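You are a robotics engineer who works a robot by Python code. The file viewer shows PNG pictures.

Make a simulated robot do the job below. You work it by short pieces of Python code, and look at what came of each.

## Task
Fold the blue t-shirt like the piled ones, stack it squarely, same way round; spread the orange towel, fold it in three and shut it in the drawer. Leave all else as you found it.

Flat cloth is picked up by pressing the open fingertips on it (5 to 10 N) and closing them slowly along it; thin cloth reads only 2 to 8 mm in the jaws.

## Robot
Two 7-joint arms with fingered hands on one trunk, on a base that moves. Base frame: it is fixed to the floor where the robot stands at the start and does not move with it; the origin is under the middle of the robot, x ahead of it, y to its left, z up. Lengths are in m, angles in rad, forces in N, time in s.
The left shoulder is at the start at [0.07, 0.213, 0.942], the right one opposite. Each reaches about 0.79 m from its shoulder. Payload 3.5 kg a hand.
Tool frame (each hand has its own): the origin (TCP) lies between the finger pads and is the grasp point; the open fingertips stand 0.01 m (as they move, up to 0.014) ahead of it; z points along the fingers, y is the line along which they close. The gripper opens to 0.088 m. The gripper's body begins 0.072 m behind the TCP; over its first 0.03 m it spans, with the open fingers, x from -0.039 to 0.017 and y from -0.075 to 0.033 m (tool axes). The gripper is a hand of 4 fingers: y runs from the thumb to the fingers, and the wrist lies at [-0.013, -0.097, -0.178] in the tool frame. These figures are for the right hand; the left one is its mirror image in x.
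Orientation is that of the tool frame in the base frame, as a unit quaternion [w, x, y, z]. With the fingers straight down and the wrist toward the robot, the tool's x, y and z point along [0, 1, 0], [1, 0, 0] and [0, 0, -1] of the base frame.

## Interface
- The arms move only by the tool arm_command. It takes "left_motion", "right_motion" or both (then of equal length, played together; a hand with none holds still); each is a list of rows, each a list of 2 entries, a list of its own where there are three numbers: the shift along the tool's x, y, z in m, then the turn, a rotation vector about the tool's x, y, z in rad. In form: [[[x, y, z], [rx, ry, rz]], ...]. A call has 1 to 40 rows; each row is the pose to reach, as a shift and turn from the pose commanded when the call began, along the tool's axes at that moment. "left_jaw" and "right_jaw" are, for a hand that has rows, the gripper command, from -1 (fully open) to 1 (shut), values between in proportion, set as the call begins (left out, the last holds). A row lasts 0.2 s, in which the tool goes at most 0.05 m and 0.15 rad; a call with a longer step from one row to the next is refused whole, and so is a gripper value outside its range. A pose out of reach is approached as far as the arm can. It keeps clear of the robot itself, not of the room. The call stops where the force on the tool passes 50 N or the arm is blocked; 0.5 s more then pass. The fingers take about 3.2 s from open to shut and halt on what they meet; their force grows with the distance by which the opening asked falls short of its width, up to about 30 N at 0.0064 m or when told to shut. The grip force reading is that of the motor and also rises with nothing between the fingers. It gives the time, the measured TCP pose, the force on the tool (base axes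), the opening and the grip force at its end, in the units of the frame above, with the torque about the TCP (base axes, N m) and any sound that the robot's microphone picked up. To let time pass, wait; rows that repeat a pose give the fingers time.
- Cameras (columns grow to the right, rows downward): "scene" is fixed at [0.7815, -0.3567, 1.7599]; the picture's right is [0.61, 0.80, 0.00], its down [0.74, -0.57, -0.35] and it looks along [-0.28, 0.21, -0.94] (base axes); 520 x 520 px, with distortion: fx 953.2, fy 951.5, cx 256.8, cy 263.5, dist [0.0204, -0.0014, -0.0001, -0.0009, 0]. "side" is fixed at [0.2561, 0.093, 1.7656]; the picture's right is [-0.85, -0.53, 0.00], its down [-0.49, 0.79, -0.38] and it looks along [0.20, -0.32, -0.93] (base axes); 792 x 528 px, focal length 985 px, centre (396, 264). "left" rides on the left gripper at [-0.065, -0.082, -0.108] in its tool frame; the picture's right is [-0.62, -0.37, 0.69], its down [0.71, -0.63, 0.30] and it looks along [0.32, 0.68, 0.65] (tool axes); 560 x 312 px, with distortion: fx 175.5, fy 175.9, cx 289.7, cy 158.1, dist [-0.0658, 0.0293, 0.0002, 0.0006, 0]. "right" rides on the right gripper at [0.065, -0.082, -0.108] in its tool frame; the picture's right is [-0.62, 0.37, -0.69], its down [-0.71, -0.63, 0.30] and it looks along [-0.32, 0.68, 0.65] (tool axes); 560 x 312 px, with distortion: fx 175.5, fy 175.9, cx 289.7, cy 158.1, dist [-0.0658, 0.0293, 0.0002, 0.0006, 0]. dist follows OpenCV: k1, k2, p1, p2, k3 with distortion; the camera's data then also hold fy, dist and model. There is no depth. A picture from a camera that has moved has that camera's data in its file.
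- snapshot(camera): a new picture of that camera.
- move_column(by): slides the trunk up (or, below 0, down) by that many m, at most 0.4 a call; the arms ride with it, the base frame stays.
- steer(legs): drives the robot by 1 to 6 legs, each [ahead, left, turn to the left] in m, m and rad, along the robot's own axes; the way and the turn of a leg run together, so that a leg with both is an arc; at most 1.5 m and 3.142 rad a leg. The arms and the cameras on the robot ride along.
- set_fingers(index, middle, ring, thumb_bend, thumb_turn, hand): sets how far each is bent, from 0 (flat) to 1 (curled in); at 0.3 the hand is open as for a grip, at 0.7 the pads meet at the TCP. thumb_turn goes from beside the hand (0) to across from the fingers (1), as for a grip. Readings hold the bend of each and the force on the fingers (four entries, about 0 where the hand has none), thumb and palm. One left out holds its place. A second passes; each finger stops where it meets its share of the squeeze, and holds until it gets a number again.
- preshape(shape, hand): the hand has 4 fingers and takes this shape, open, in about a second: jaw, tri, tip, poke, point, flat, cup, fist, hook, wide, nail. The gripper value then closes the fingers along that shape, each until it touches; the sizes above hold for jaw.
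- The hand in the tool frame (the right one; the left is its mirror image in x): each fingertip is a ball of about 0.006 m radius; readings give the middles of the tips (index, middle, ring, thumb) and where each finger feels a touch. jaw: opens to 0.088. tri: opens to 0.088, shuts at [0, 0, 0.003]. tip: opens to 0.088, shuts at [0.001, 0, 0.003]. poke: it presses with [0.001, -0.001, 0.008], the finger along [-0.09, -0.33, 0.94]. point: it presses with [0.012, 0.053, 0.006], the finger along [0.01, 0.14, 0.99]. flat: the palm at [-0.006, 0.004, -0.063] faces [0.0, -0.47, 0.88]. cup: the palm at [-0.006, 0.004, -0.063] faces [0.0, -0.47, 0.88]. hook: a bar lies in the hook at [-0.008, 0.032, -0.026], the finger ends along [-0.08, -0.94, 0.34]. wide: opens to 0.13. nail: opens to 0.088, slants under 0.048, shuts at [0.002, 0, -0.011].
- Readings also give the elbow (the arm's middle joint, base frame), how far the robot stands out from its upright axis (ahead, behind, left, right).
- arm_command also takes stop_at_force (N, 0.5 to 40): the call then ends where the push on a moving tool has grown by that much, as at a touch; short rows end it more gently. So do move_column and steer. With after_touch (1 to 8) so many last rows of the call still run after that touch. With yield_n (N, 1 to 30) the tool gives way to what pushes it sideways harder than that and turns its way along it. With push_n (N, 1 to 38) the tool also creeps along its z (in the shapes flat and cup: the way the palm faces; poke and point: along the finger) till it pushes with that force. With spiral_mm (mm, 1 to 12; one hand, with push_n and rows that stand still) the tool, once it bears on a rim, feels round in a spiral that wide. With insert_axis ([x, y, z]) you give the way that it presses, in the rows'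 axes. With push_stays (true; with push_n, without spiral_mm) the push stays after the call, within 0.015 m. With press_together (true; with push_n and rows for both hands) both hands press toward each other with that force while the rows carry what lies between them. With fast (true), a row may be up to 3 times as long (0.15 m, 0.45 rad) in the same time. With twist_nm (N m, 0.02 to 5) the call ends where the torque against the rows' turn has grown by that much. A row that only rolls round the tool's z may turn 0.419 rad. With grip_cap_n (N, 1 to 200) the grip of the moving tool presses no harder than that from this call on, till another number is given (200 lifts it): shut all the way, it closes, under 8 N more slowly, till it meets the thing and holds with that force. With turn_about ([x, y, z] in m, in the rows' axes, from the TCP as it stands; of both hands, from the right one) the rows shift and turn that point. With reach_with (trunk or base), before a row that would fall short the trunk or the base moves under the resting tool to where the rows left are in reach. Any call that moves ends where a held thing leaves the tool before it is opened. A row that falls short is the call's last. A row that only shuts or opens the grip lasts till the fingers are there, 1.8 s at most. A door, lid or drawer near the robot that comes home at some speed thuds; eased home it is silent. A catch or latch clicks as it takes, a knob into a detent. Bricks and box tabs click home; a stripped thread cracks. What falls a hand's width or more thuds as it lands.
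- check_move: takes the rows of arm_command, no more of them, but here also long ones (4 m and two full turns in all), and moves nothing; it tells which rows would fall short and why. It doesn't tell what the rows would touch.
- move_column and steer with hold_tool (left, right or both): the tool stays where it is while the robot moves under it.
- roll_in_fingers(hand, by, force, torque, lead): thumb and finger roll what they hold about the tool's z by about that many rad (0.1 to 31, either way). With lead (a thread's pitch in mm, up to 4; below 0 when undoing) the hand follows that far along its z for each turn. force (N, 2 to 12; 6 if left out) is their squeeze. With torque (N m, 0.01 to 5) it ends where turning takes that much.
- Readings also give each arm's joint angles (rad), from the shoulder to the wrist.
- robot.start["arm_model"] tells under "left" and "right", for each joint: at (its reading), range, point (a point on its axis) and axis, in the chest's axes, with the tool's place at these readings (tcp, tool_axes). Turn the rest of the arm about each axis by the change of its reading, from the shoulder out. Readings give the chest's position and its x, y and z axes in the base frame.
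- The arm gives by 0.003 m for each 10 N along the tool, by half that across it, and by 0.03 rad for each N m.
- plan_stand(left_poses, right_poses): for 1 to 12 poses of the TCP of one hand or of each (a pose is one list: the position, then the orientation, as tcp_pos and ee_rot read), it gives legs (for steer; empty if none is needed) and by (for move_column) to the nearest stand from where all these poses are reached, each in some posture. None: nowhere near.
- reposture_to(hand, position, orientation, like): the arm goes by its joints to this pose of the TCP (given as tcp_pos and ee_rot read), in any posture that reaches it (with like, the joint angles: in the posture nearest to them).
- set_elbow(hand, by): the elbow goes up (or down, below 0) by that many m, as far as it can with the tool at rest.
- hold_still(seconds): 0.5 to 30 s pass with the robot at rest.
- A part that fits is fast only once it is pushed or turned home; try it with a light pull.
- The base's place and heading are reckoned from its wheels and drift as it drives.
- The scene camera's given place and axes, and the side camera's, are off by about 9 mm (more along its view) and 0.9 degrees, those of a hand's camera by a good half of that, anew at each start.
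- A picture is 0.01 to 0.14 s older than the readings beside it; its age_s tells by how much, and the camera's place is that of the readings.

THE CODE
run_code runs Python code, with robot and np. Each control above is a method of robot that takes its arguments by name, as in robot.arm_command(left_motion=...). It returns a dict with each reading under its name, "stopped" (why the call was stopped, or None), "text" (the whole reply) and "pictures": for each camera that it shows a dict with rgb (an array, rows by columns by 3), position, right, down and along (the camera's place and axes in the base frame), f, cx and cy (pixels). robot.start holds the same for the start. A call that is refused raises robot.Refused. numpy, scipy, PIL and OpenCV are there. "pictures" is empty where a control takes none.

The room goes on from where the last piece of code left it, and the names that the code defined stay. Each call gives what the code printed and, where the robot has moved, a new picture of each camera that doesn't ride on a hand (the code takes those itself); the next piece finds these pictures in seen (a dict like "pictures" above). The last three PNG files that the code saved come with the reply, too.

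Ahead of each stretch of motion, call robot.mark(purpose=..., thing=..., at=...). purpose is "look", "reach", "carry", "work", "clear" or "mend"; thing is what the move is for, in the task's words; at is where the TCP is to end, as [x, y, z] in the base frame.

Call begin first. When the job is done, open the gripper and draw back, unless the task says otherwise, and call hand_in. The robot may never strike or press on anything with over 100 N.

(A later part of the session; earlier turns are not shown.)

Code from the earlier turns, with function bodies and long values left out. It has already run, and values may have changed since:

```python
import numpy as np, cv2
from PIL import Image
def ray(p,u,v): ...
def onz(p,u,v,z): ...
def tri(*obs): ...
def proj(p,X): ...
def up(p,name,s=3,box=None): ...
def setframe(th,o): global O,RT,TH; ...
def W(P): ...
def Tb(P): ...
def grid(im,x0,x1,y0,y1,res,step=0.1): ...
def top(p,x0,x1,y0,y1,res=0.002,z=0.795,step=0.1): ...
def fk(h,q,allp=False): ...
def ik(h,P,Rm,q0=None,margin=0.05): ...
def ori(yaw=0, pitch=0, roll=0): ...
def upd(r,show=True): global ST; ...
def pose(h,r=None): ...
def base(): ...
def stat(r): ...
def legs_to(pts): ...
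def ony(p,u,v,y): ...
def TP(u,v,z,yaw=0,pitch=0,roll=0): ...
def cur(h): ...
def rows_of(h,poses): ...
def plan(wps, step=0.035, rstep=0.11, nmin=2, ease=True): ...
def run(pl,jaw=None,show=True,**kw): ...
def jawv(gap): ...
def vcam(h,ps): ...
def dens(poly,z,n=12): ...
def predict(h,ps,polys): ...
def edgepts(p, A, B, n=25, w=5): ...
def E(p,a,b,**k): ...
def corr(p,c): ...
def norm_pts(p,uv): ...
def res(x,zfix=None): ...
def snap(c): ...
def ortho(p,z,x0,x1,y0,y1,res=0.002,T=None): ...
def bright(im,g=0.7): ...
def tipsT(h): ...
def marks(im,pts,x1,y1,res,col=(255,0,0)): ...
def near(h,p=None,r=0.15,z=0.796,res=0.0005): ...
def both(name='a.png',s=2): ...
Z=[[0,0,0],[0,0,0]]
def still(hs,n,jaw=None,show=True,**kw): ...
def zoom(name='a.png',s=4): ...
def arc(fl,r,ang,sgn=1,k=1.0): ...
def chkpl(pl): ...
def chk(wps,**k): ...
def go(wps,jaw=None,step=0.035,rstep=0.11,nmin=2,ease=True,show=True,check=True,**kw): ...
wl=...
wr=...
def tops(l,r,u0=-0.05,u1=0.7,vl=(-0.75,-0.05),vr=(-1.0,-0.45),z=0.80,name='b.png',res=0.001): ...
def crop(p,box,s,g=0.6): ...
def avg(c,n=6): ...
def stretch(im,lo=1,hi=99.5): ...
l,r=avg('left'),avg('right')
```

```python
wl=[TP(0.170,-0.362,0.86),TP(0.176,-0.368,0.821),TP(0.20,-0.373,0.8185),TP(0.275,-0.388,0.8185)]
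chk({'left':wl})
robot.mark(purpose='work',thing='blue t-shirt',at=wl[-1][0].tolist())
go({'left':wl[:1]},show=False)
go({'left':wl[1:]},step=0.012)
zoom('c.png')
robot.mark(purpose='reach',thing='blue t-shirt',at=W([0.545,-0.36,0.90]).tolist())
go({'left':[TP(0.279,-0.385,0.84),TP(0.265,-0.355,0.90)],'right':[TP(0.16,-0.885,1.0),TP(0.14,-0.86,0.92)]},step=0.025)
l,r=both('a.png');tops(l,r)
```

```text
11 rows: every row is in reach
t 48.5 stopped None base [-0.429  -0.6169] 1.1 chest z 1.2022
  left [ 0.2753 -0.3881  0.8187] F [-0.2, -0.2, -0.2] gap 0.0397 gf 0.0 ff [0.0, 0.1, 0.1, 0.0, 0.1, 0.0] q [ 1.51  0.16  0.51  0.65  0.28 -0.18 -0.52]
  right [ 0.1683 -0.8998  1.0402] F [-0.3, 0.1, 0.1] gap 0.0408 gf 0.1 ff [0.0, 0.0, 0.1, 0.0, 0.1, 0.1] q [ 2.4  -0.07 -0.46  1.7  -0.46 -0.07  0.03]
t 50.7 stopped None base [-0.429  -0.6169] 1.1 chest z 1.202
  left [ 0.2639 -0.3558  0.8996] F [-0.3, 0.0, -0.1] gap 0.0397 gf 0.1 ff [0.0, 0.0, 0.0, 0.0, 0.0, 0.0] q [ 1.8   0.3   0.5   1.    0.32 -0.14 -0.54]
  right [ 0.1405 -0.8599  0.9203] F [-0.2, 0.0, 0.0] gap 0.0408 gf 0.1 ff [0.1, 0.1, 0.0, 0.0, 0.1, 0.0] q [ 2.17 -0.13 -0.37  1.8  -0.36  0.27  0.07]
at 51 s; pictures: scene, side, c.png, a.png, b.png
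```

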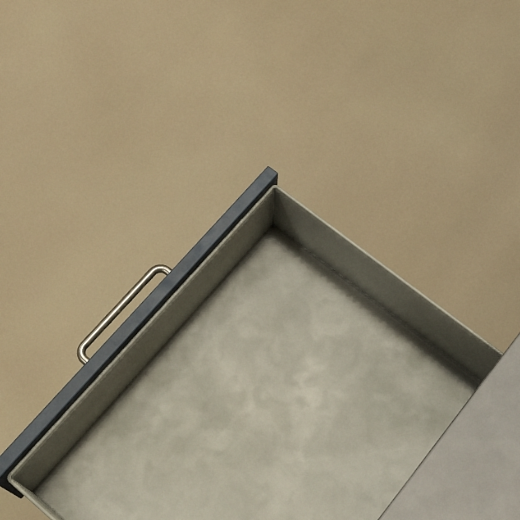

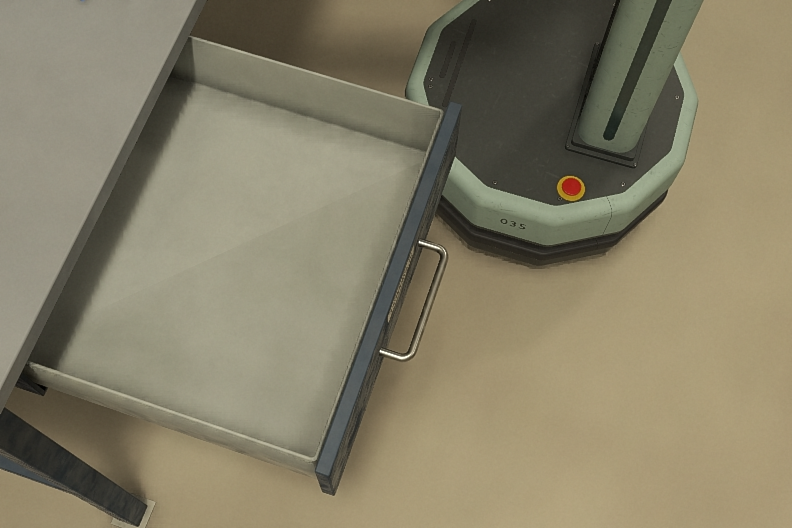

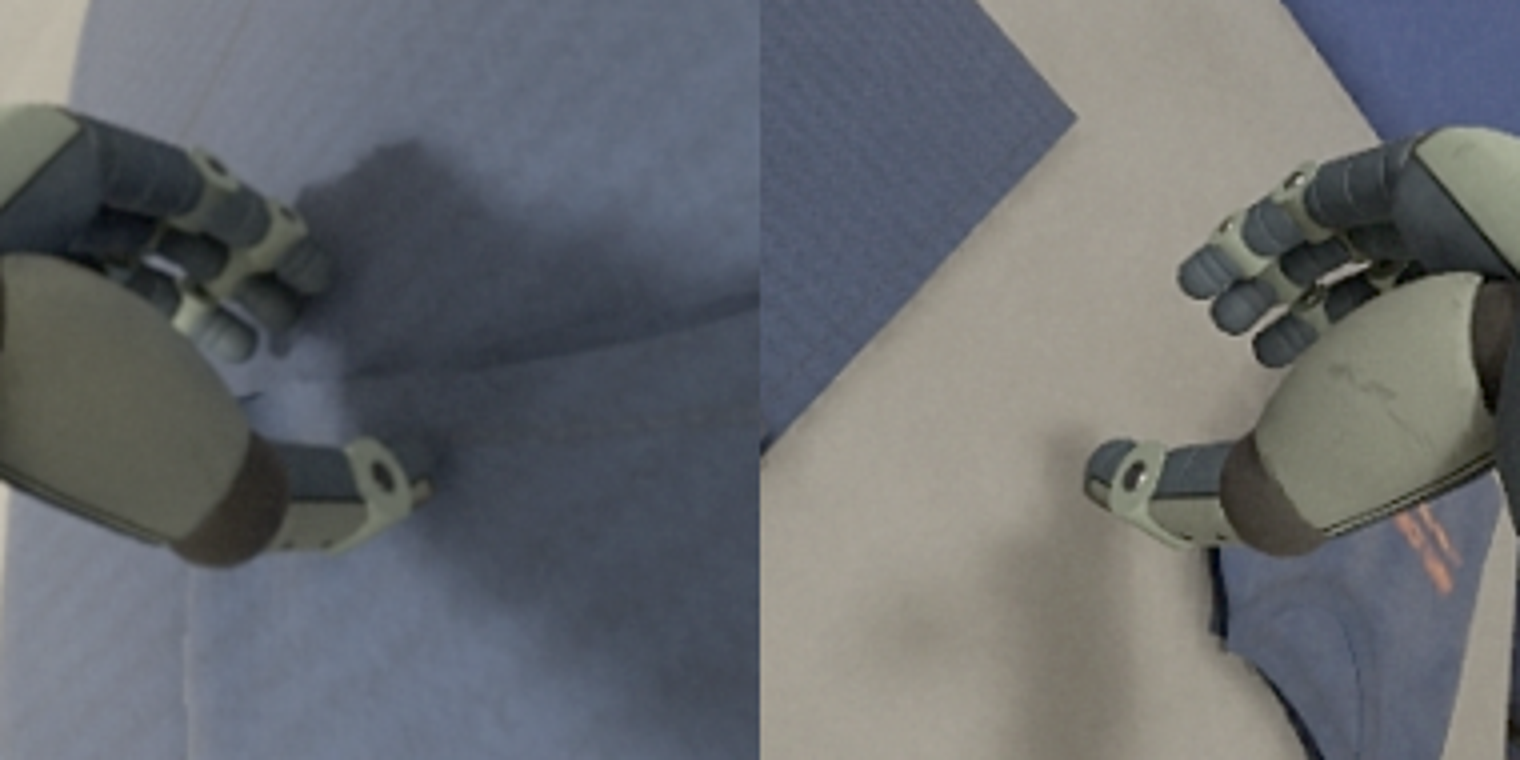

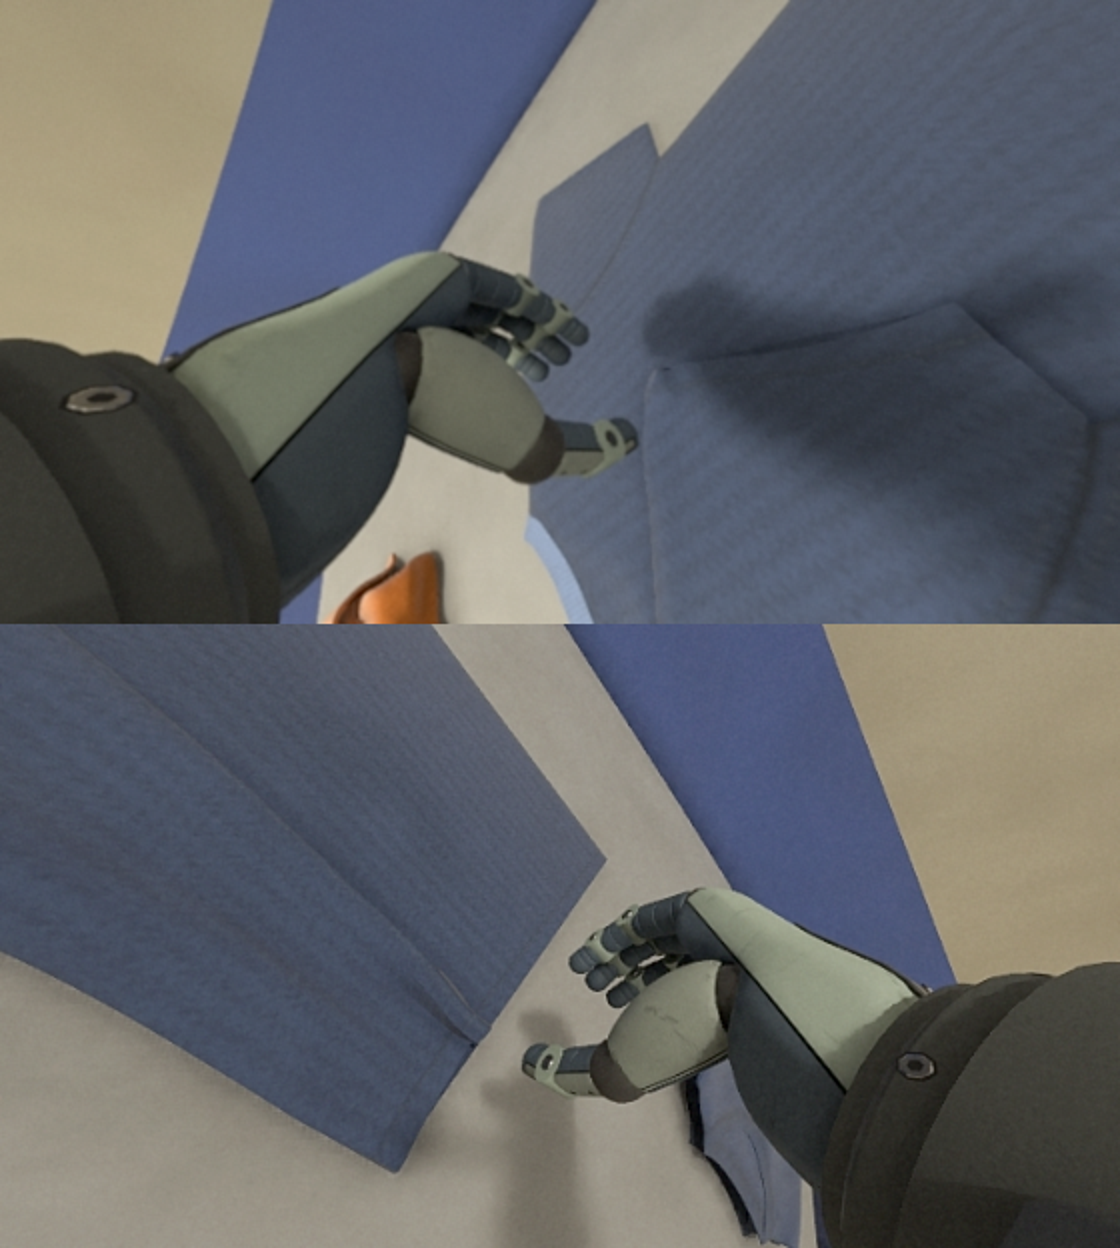

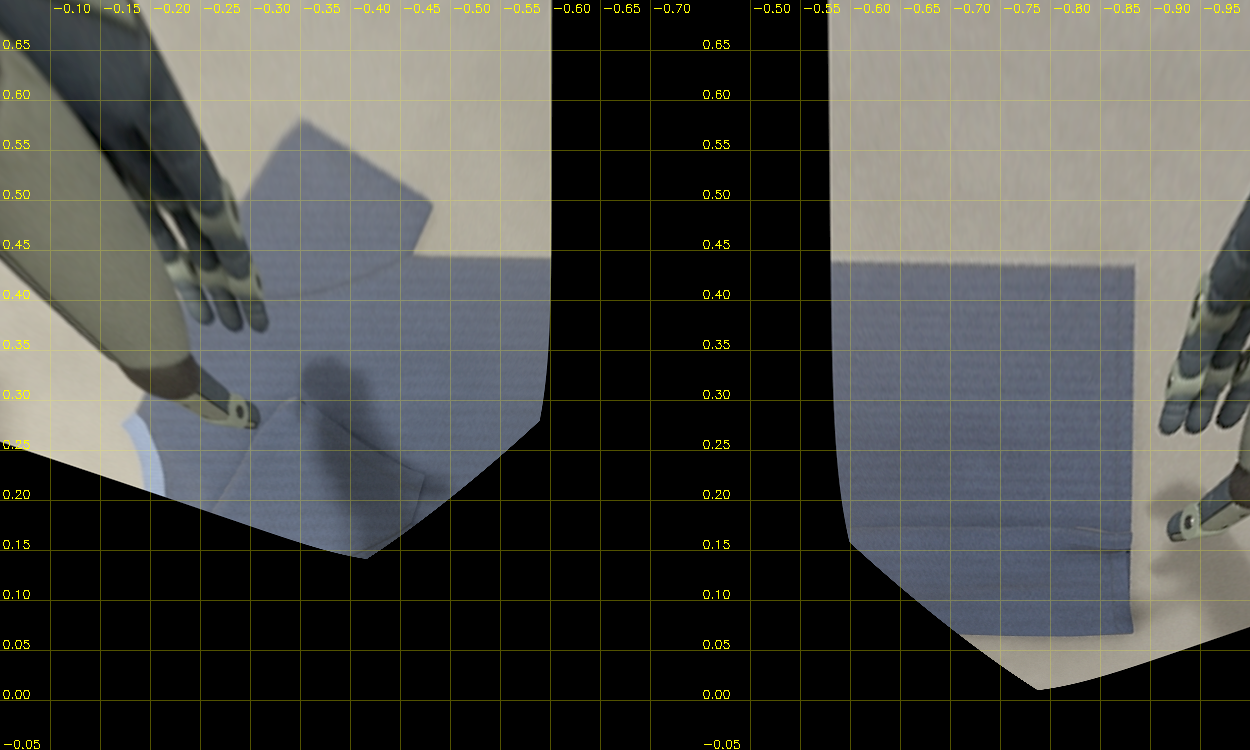

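```python
robot.mark(purpose='reach',thing='blue t-shirt',at=W([0.545,-0.36,0.90]).tolist())
upd(robot.steer(legs=legs_to([(-0.15,-0.617,1.1)])))
l,r=both('a.png');tops(l,r,0.2,0.85)
```

```text
t 53.8 stopped None base [-0.1476 -0.617 ] 0.5 chest z 1.202
  left [ 0.5508 -0.3639  0.9002] F [-0.1, 0.0, 0.4] gap 0.0397 gf 0.0 ff [0.1, 0.0, 0.1, 0.0, 0.0, 0.1] q [ 1.8   0.31  0.5   1.    0.32 -0.14 -0.54]
  right [ 0.4223 -0.8673  0.92  ] F [0.2, 0.2, 0.3] gap 0.0408 gf 0.1 ff [0.0, 0.0, 0.0, 0.0, 0.1, 0.0] q [ 2.17 -0.13 -0.37  1.8  -0.36  0.27  0.07]
at 54 s; pictures: scene, side, a.png, b.png
```

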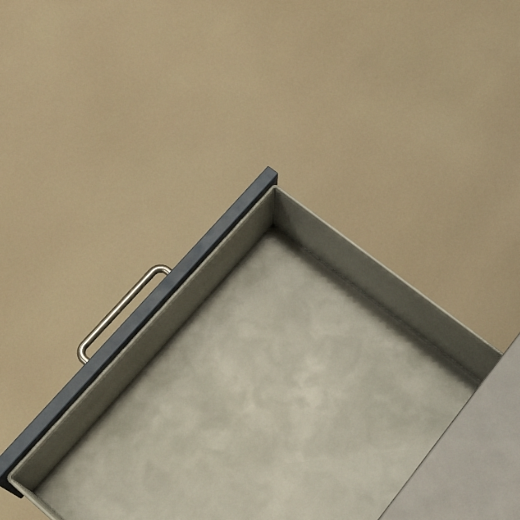

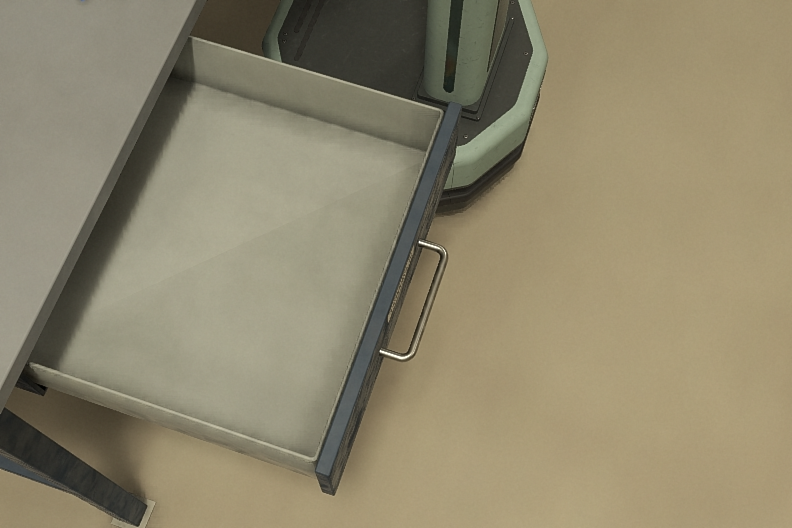

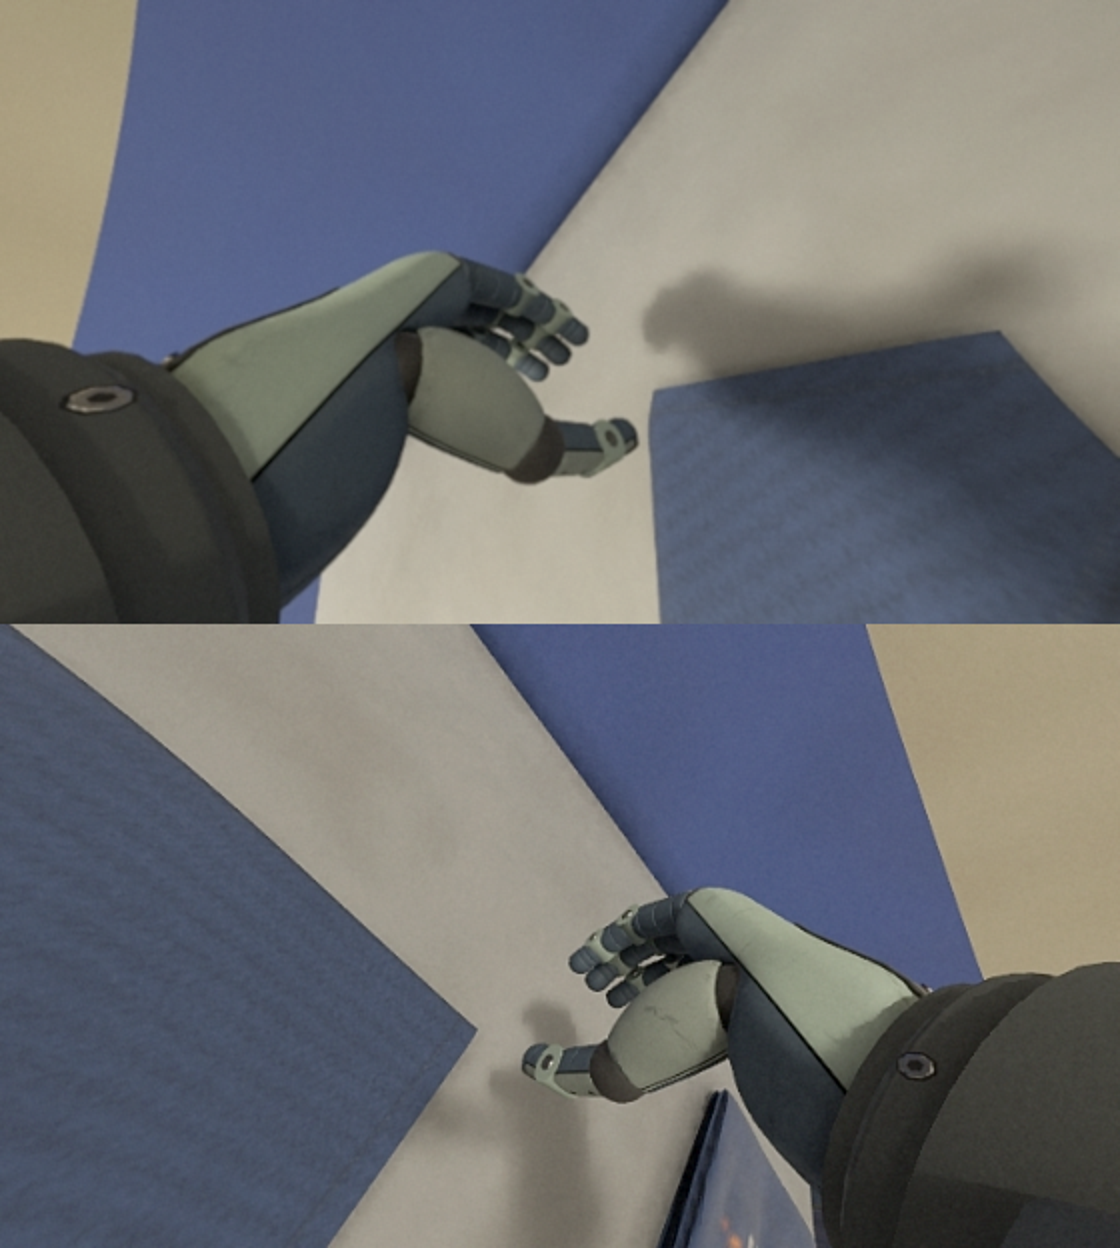

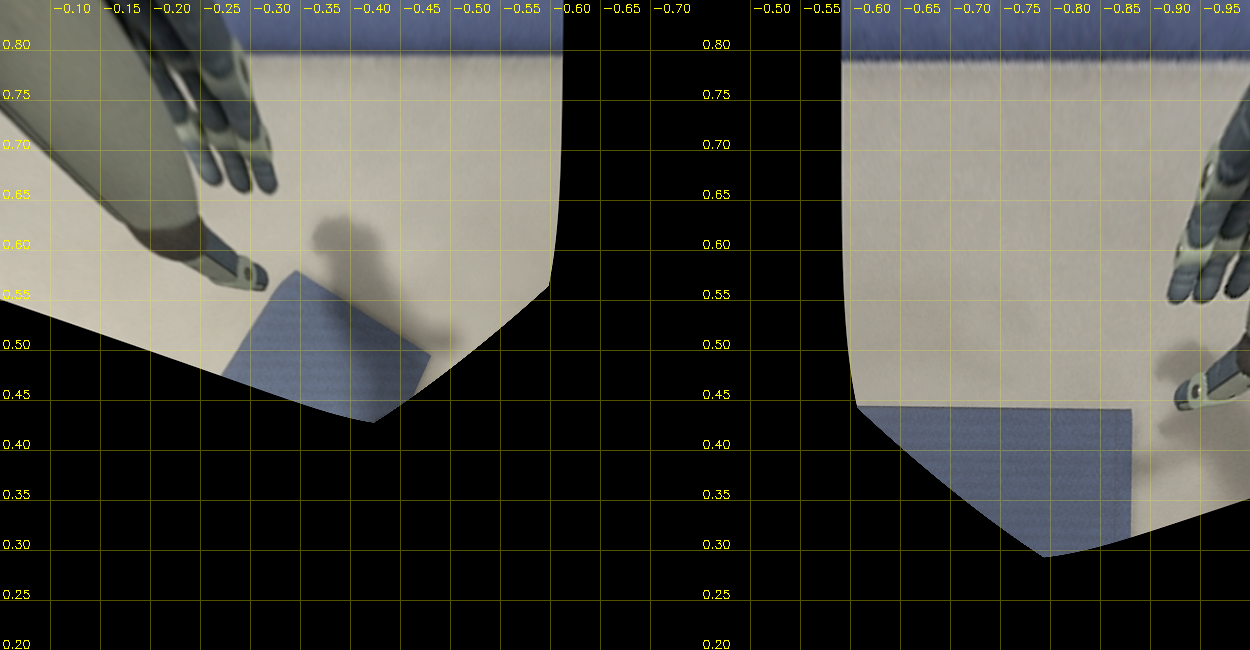

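```python
def pinch(tg,z,dvec,n=8,f=7):
    # press, then shut while the TCP shifts by dvec (table axes) so that one side of the pinch stays put
    hs=list(tg)
    still(hs,5,push_n=f)
    a={}
    for h in hs:
        P,R=pose(h);d=R.T@(RT@np.array([*dvec[h],0.]));d[2]=0
        a[h+'_motion']=[[(d*min(1,(i+1)/n)).tolist(),[0,0,0]] for i in range(n+2)];a[h+'_jaw']=1
    return upd(robot.arm_command(**a,push_n=f))
robot.mark(purpose='reach',thing='blue t-shirt',at=W([0.541,-0.357,0.81]).tolist())
go({'left':[TP(0.542,-0.357,0.835),TP(0.541,-0.357,0.813)],'right':[TP(0.411,-0.853,0.835),TP(0.411,-0.853,0.811)]},step=0.022,show=False)
pinch(['left','right'],0,{'left':(-0.018,0),'right':(-0.018,0)})
zoom()
```

```text
t 56.9 stopped None base [-0.1476 -0.617 ] 0.5 chest z 1.2018
  left [ 0.5419 -0.3569  0.8121] F [-0.6, -0.2, 7.2] gap 0.0398 gf 0.0 ff [0.0, 0.0, 0.0, 0.0, 0.0, 0.1] q [ 1.56  0.27  0.48  0.82  0.22 -0.1  -0.53]
  right [ 0.4113 -0.8528  0.8085] F [-1.0, 0.1, 7.0] gap 0.041 gf 0.1 ff [0.1, 0.0, 0.0, 0.0, 0.1, 0.0] q [ 1.85 -0.11 -0.29  1.64 -0.25  0.43  0.11]
t 59.4 stopped None base [-0.1476 -0.617 ] 0.5 chest z 1.2018
  left [ 0.5243 -0.3568  0.8131] F [0.0, 0.2, 7.5] gap 0.0 gf 29.7 ff [0.0, 0.0, 0.0, 0.1, 0.1, 0.0] q [ 1.62  0.32  0.47  0.98  0.22 -0.01 -0.53]
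  right [ 0.3948 -0.8526  0.8095] F [0.8, 0.9, 9.0] gap 0.0 gf 1.0 ff [0.0, 0.1, 0.0, 0.0, 0.0, 0.1] q [ 1.87 -0.12 -0.29  1.72 -0.26  0.49  0.1 ]
at 59 s; pictures: scene, side, a.png
```

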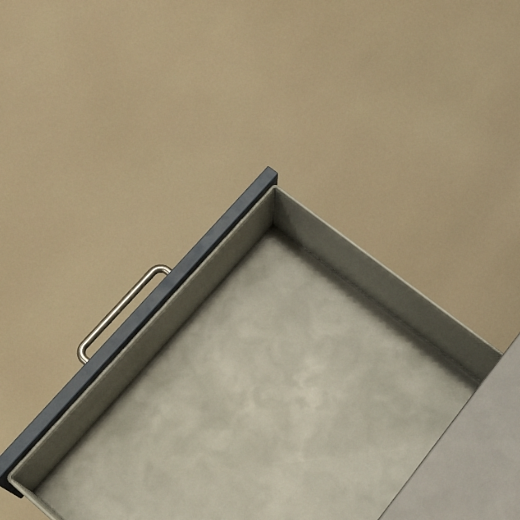

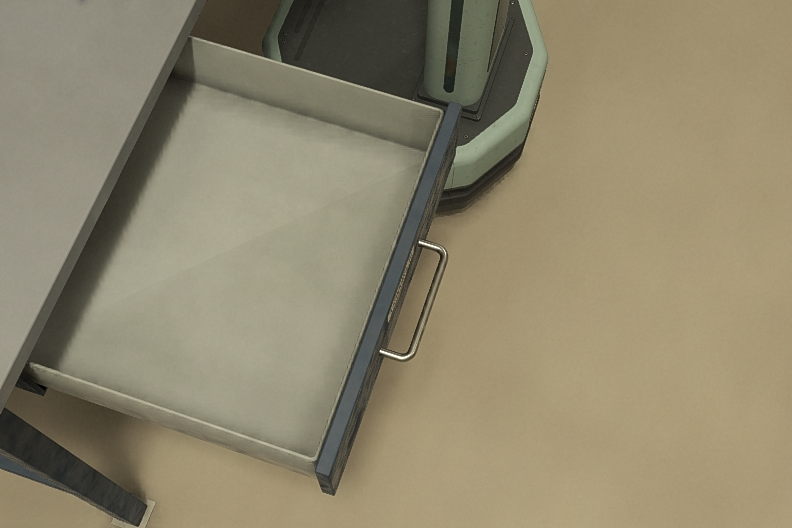

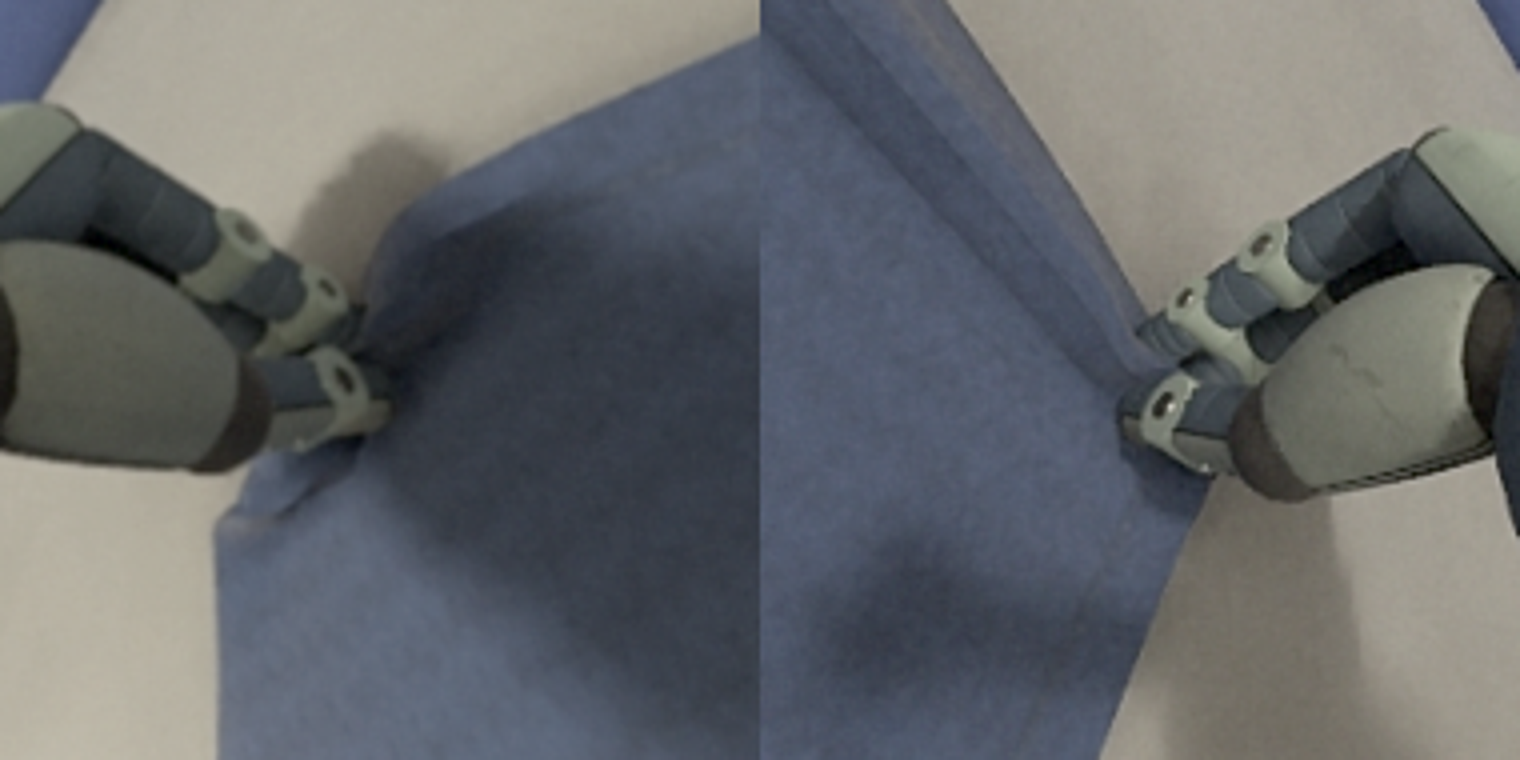

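```python
upd(robot.snapshot(camera='right'))
wl=[TP(0.505,-0.357,0.86,0,3),TP(0.455,-0.357,0.93,0,8),TP(0.35,-0.357,0.975,0,15),TP(0.26,-0.357,0.945,0,20),TP(0.20,-0.357,0.885,0,22),TP(0.175,-0.357,0.832,0,22)]
wr=[TP(0.388,-0.853,0.832,0,3),TP(0.372,-0.853,0.853,0,8),TP(0.345,-0.853,0.864,0,15),TP(0.325,-0.853,0.858,0,22),TP(0.310,-0.853,0.843,0,27),TP(0.300,-0.853,0.826,0,30)]
chk({'left':wl,'right':wr},step=0.022)
chk({'left':wl[:3],'right':wr[:3]},step=0.022)
```

```text
Traceback (most recent call last):
  File "code25", line 2, in <module>
    upd(robot.snapshot(camera='right'))
    ~~~^^^^^^^^^^^^^^^^^^^^^^^^^^^^^^^^
  File "code6", line 6, in upd
    if show: stat(r)
             ~~~~^^^
  File "code6", line 14, in stat
    print('t',r['t'],'stopped',r['stopped'],'base',base()[0],round(np.degrees(base()[1]),1),'chest z',r['chest position'][2])
              ~^^^^^
KeyError: 't'
at 60 s; pictures: none, as the robot has not moved
```

```python
r=robot.check_move(left_motion=[Z]);print(list(r.keys()))
if 't' not in r or 'left_tcp_pos' not in r: r=robot.hold_still(seconds=0.5)
upd(r)
wl=[TP(0.505,-0.357,0.86,0,3),TP(0.455,-0.357,0.93,0,8),TP(0.35,-0.357,0.975,0,15),TP(0.26,-0.357,0.945,0,20),TP(0.20,-0.357,0.885,0,22),TP(0.175,-0.357,0.832,0,22)]
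wr=[TP(0.388,-0.853,0.832,0,3),TP(0.372,-0.853,0.853,0,8),TP(0.345,-0.853,0.864,0,15),TP(0.325,-0.853,0.858,0,22),TP(0.310,-0.853,0.843,0,27),TP(0.300,-0.853,0.826,0,30)]
chk({'left':wl,'right':wr},step=0.022)
chk({'left':wl[:3],'right':wr[:3]},step=0.022)
```

```text
['stopped', 'text', 'every row is in reach', 'left fingertips at the last pose, as now bent (base frame)', 'pictures']
t 60.0 stopped None base [-0.1476 -0.617 ] 0.5 chest z 1.2018
  left [ 0.5241 -0.357   0.8129] F [0.6, -0.4, 6.8] gap 0.0 gf 30.6 ff [0.0, 0.1, 0.0, 0.1, 0.0, 0.1] q [ 1.62  0.32  0.47  0.98  0.22 -0.01 -0.53]
  right [ 0.3941 -0.8526  0.8093] F [-0.9, 0.8, 9.5] gap 0.0 gf 29.5 ff [0.0, 0.1, 0.0, 0.1, 0.0, 0.0] q [ 1.87 -0.12 -0.29  1.72 -0.26  0.49  0.1 ]
26 rows: left hand would fall short: row 17, 18, 19, 20, 21, 22, 23 (row 17: joint 4 at its end (1 is at the shoulder); short by 0.004 m and 0.0 rad; another posture of the arm reaches the last pose; with reach_with the robot looks for a place from which the rows are in reach)
14 rows: every row is in reach
at 60 s; pictures: scene, side
```

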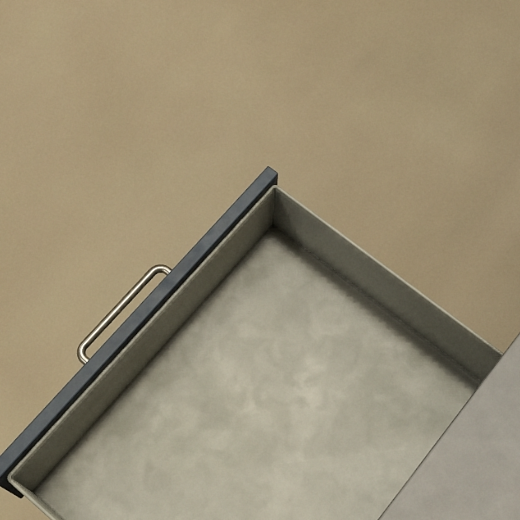

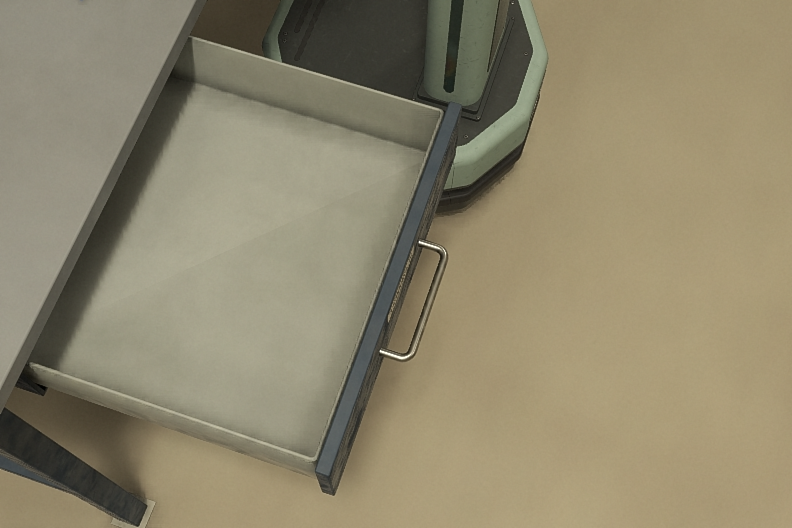

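```python
robot.mark(purpose='work',thing='blue t-shirt',at=wl[-1][0].tolist())
go({'left':wl[:3],'right':wr[:3]},step=0.022)
l,r=both('a.png')
upd(robot.steer(legs=legs_to([(-0.29,-0.617,0.5)]),hold_tool='both'))
chk({'left':wl[3:],'right':wr[3:]},step=0.022)
l,r=both('b.png')
```

```text
t 63.5 stopped None base [-0.1476 -0.617 ] 0.5 chest z 1.2015
  left [ 0.3491 -0.3564  0.9713] F [0.0, 0.3, -0.3] gap 0.0 gf 30.1 ff [0.0, 0.1, 0.0, 0.1, 0.0, 0.0] q [ 2.42  0.76  0.26  2.27  0.29  0.72 -0.59]
  right [ 0.3443 -0.8529  0.8601] F [0.1, 0.4, 0.0] gap 0.0 gf 29.8 ff [0.1, 0.1, 0.1, 0.0, 0.0, 0.0] q [ 1.97 -0.13 -0.31  2.12 -0.41  1.02 -0.08]
t 67.7 stopped None base [-0.2893 -0.6145] 0.6 chest z 1.2017
  left [ 0.3461 -0.357   0.9709] F [-0.2, -0.2, -0.1] gap 0.0 gf 30.2 ff [0.1, 0.1, 0.0, 0.0, 0.0, 0.0] q [ 2.15  0.54  0.43  1.67  0.26  0.37 -0.55]
  right [ 0.3416 -0.8536  0.8597] F [0.1, 0.3, 0.4] gap 0.0 gf 30.2 ff [0.0, 0.0, 0.0, 0.0, 0.1, 0.0] q [ 1.89 -0.07 -0.25  1.55 -0.19  0.56  0.11]
13 rows: every row is in reach
at 68 s; pictures: scene, side, a.png, b.png
```

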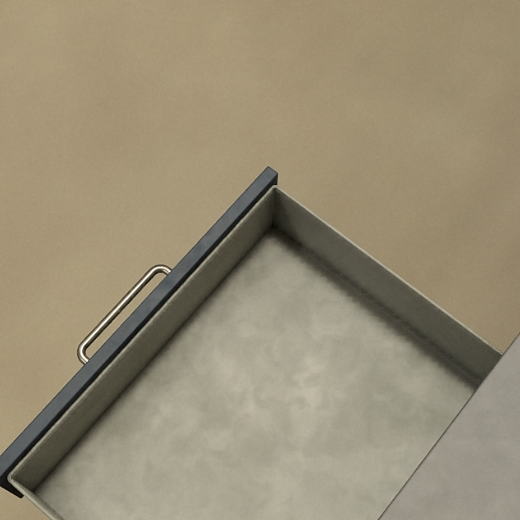

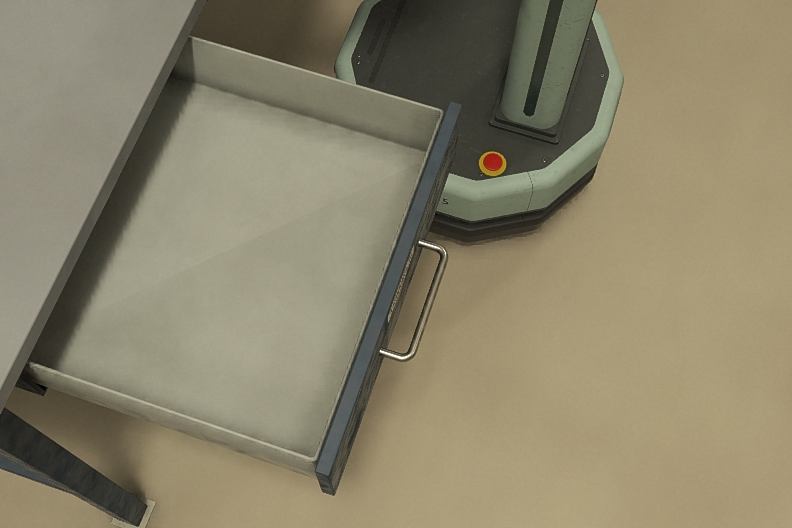

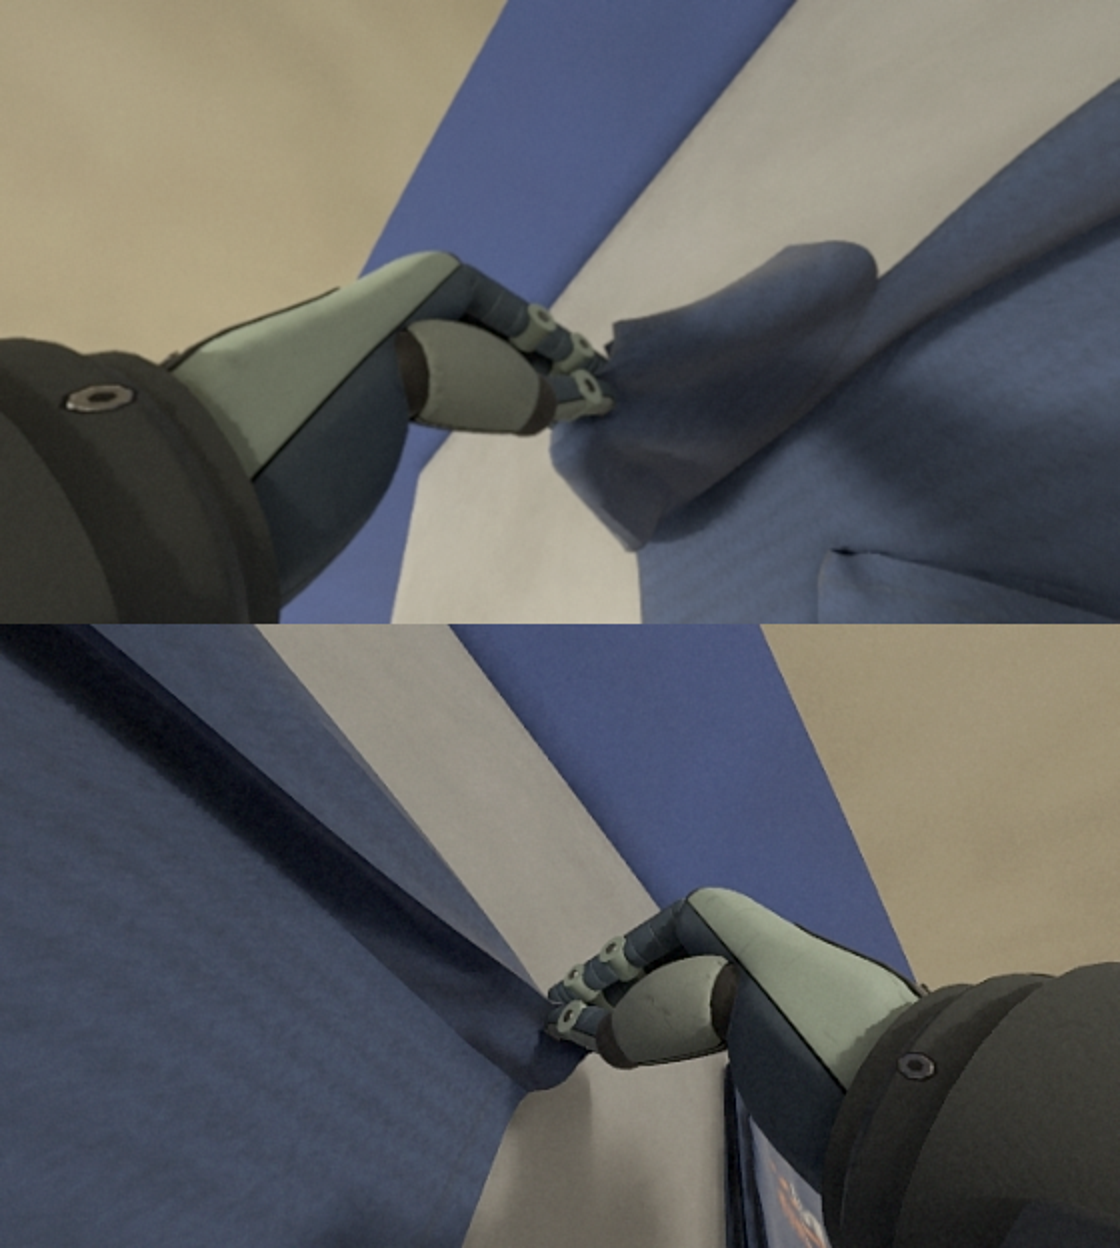

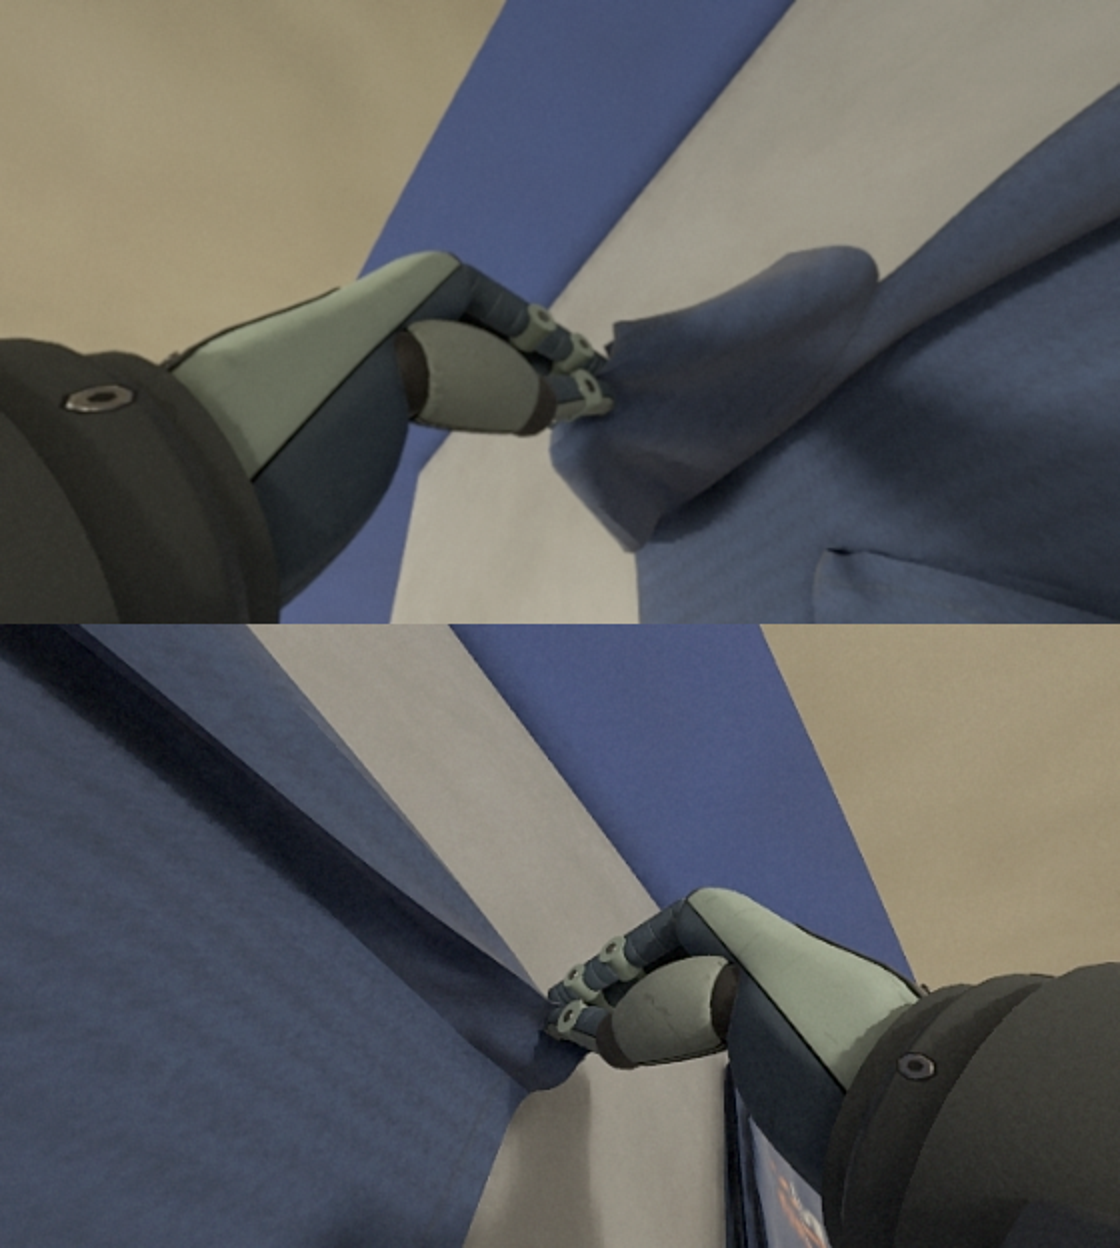

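```python
wl[-1]=TP(0.175,-0.357,0.830,0,15);wr[-1]=TP(0.300,-0.853,0.824,0,25)
go({'left':wl[3:],'right':wr[3:]},step=0.02)
l,r=avg('left',3),avg('right',3)
Image.fromarray(stretch(np.vstack([l['rgb'],r['rgb']]),1,90)).resize((1120,1248),Image.BICUBIC).save('a.png')
tops(l,r,0.0,0.5,(-0.65,-0.1),(-1.0,-0.55),z=0.802,res=0.0008)
```

```text
t 71.2 stopped None base [-0.2892 -0.6144] 0.6 chest z 1.2021
  left [ 0.1749 -0.3574  0.8303] F [0.1, -0.2, 0.0] gap 0.0 gf 30.0 ff [0.1, 0.0, 0.0, 0.0, 0.0, 0.1] q [ 1.83  0.71  0.17  2.09 -0.47  0.95 -1.09]
  right [ 0.3002 -0.8528  0.8246] F [0.1, 0.5, 0.6] gap 0.0 gf 29.8 ff [0.0, 0.0, 0.0, 0.1, 0.0, 0.1] q [ 1.76 -0.06 -0.21  1.68 -0.15  0.99  0.08]
at 71 s; pictures: scene, side, a.png, b.png
```

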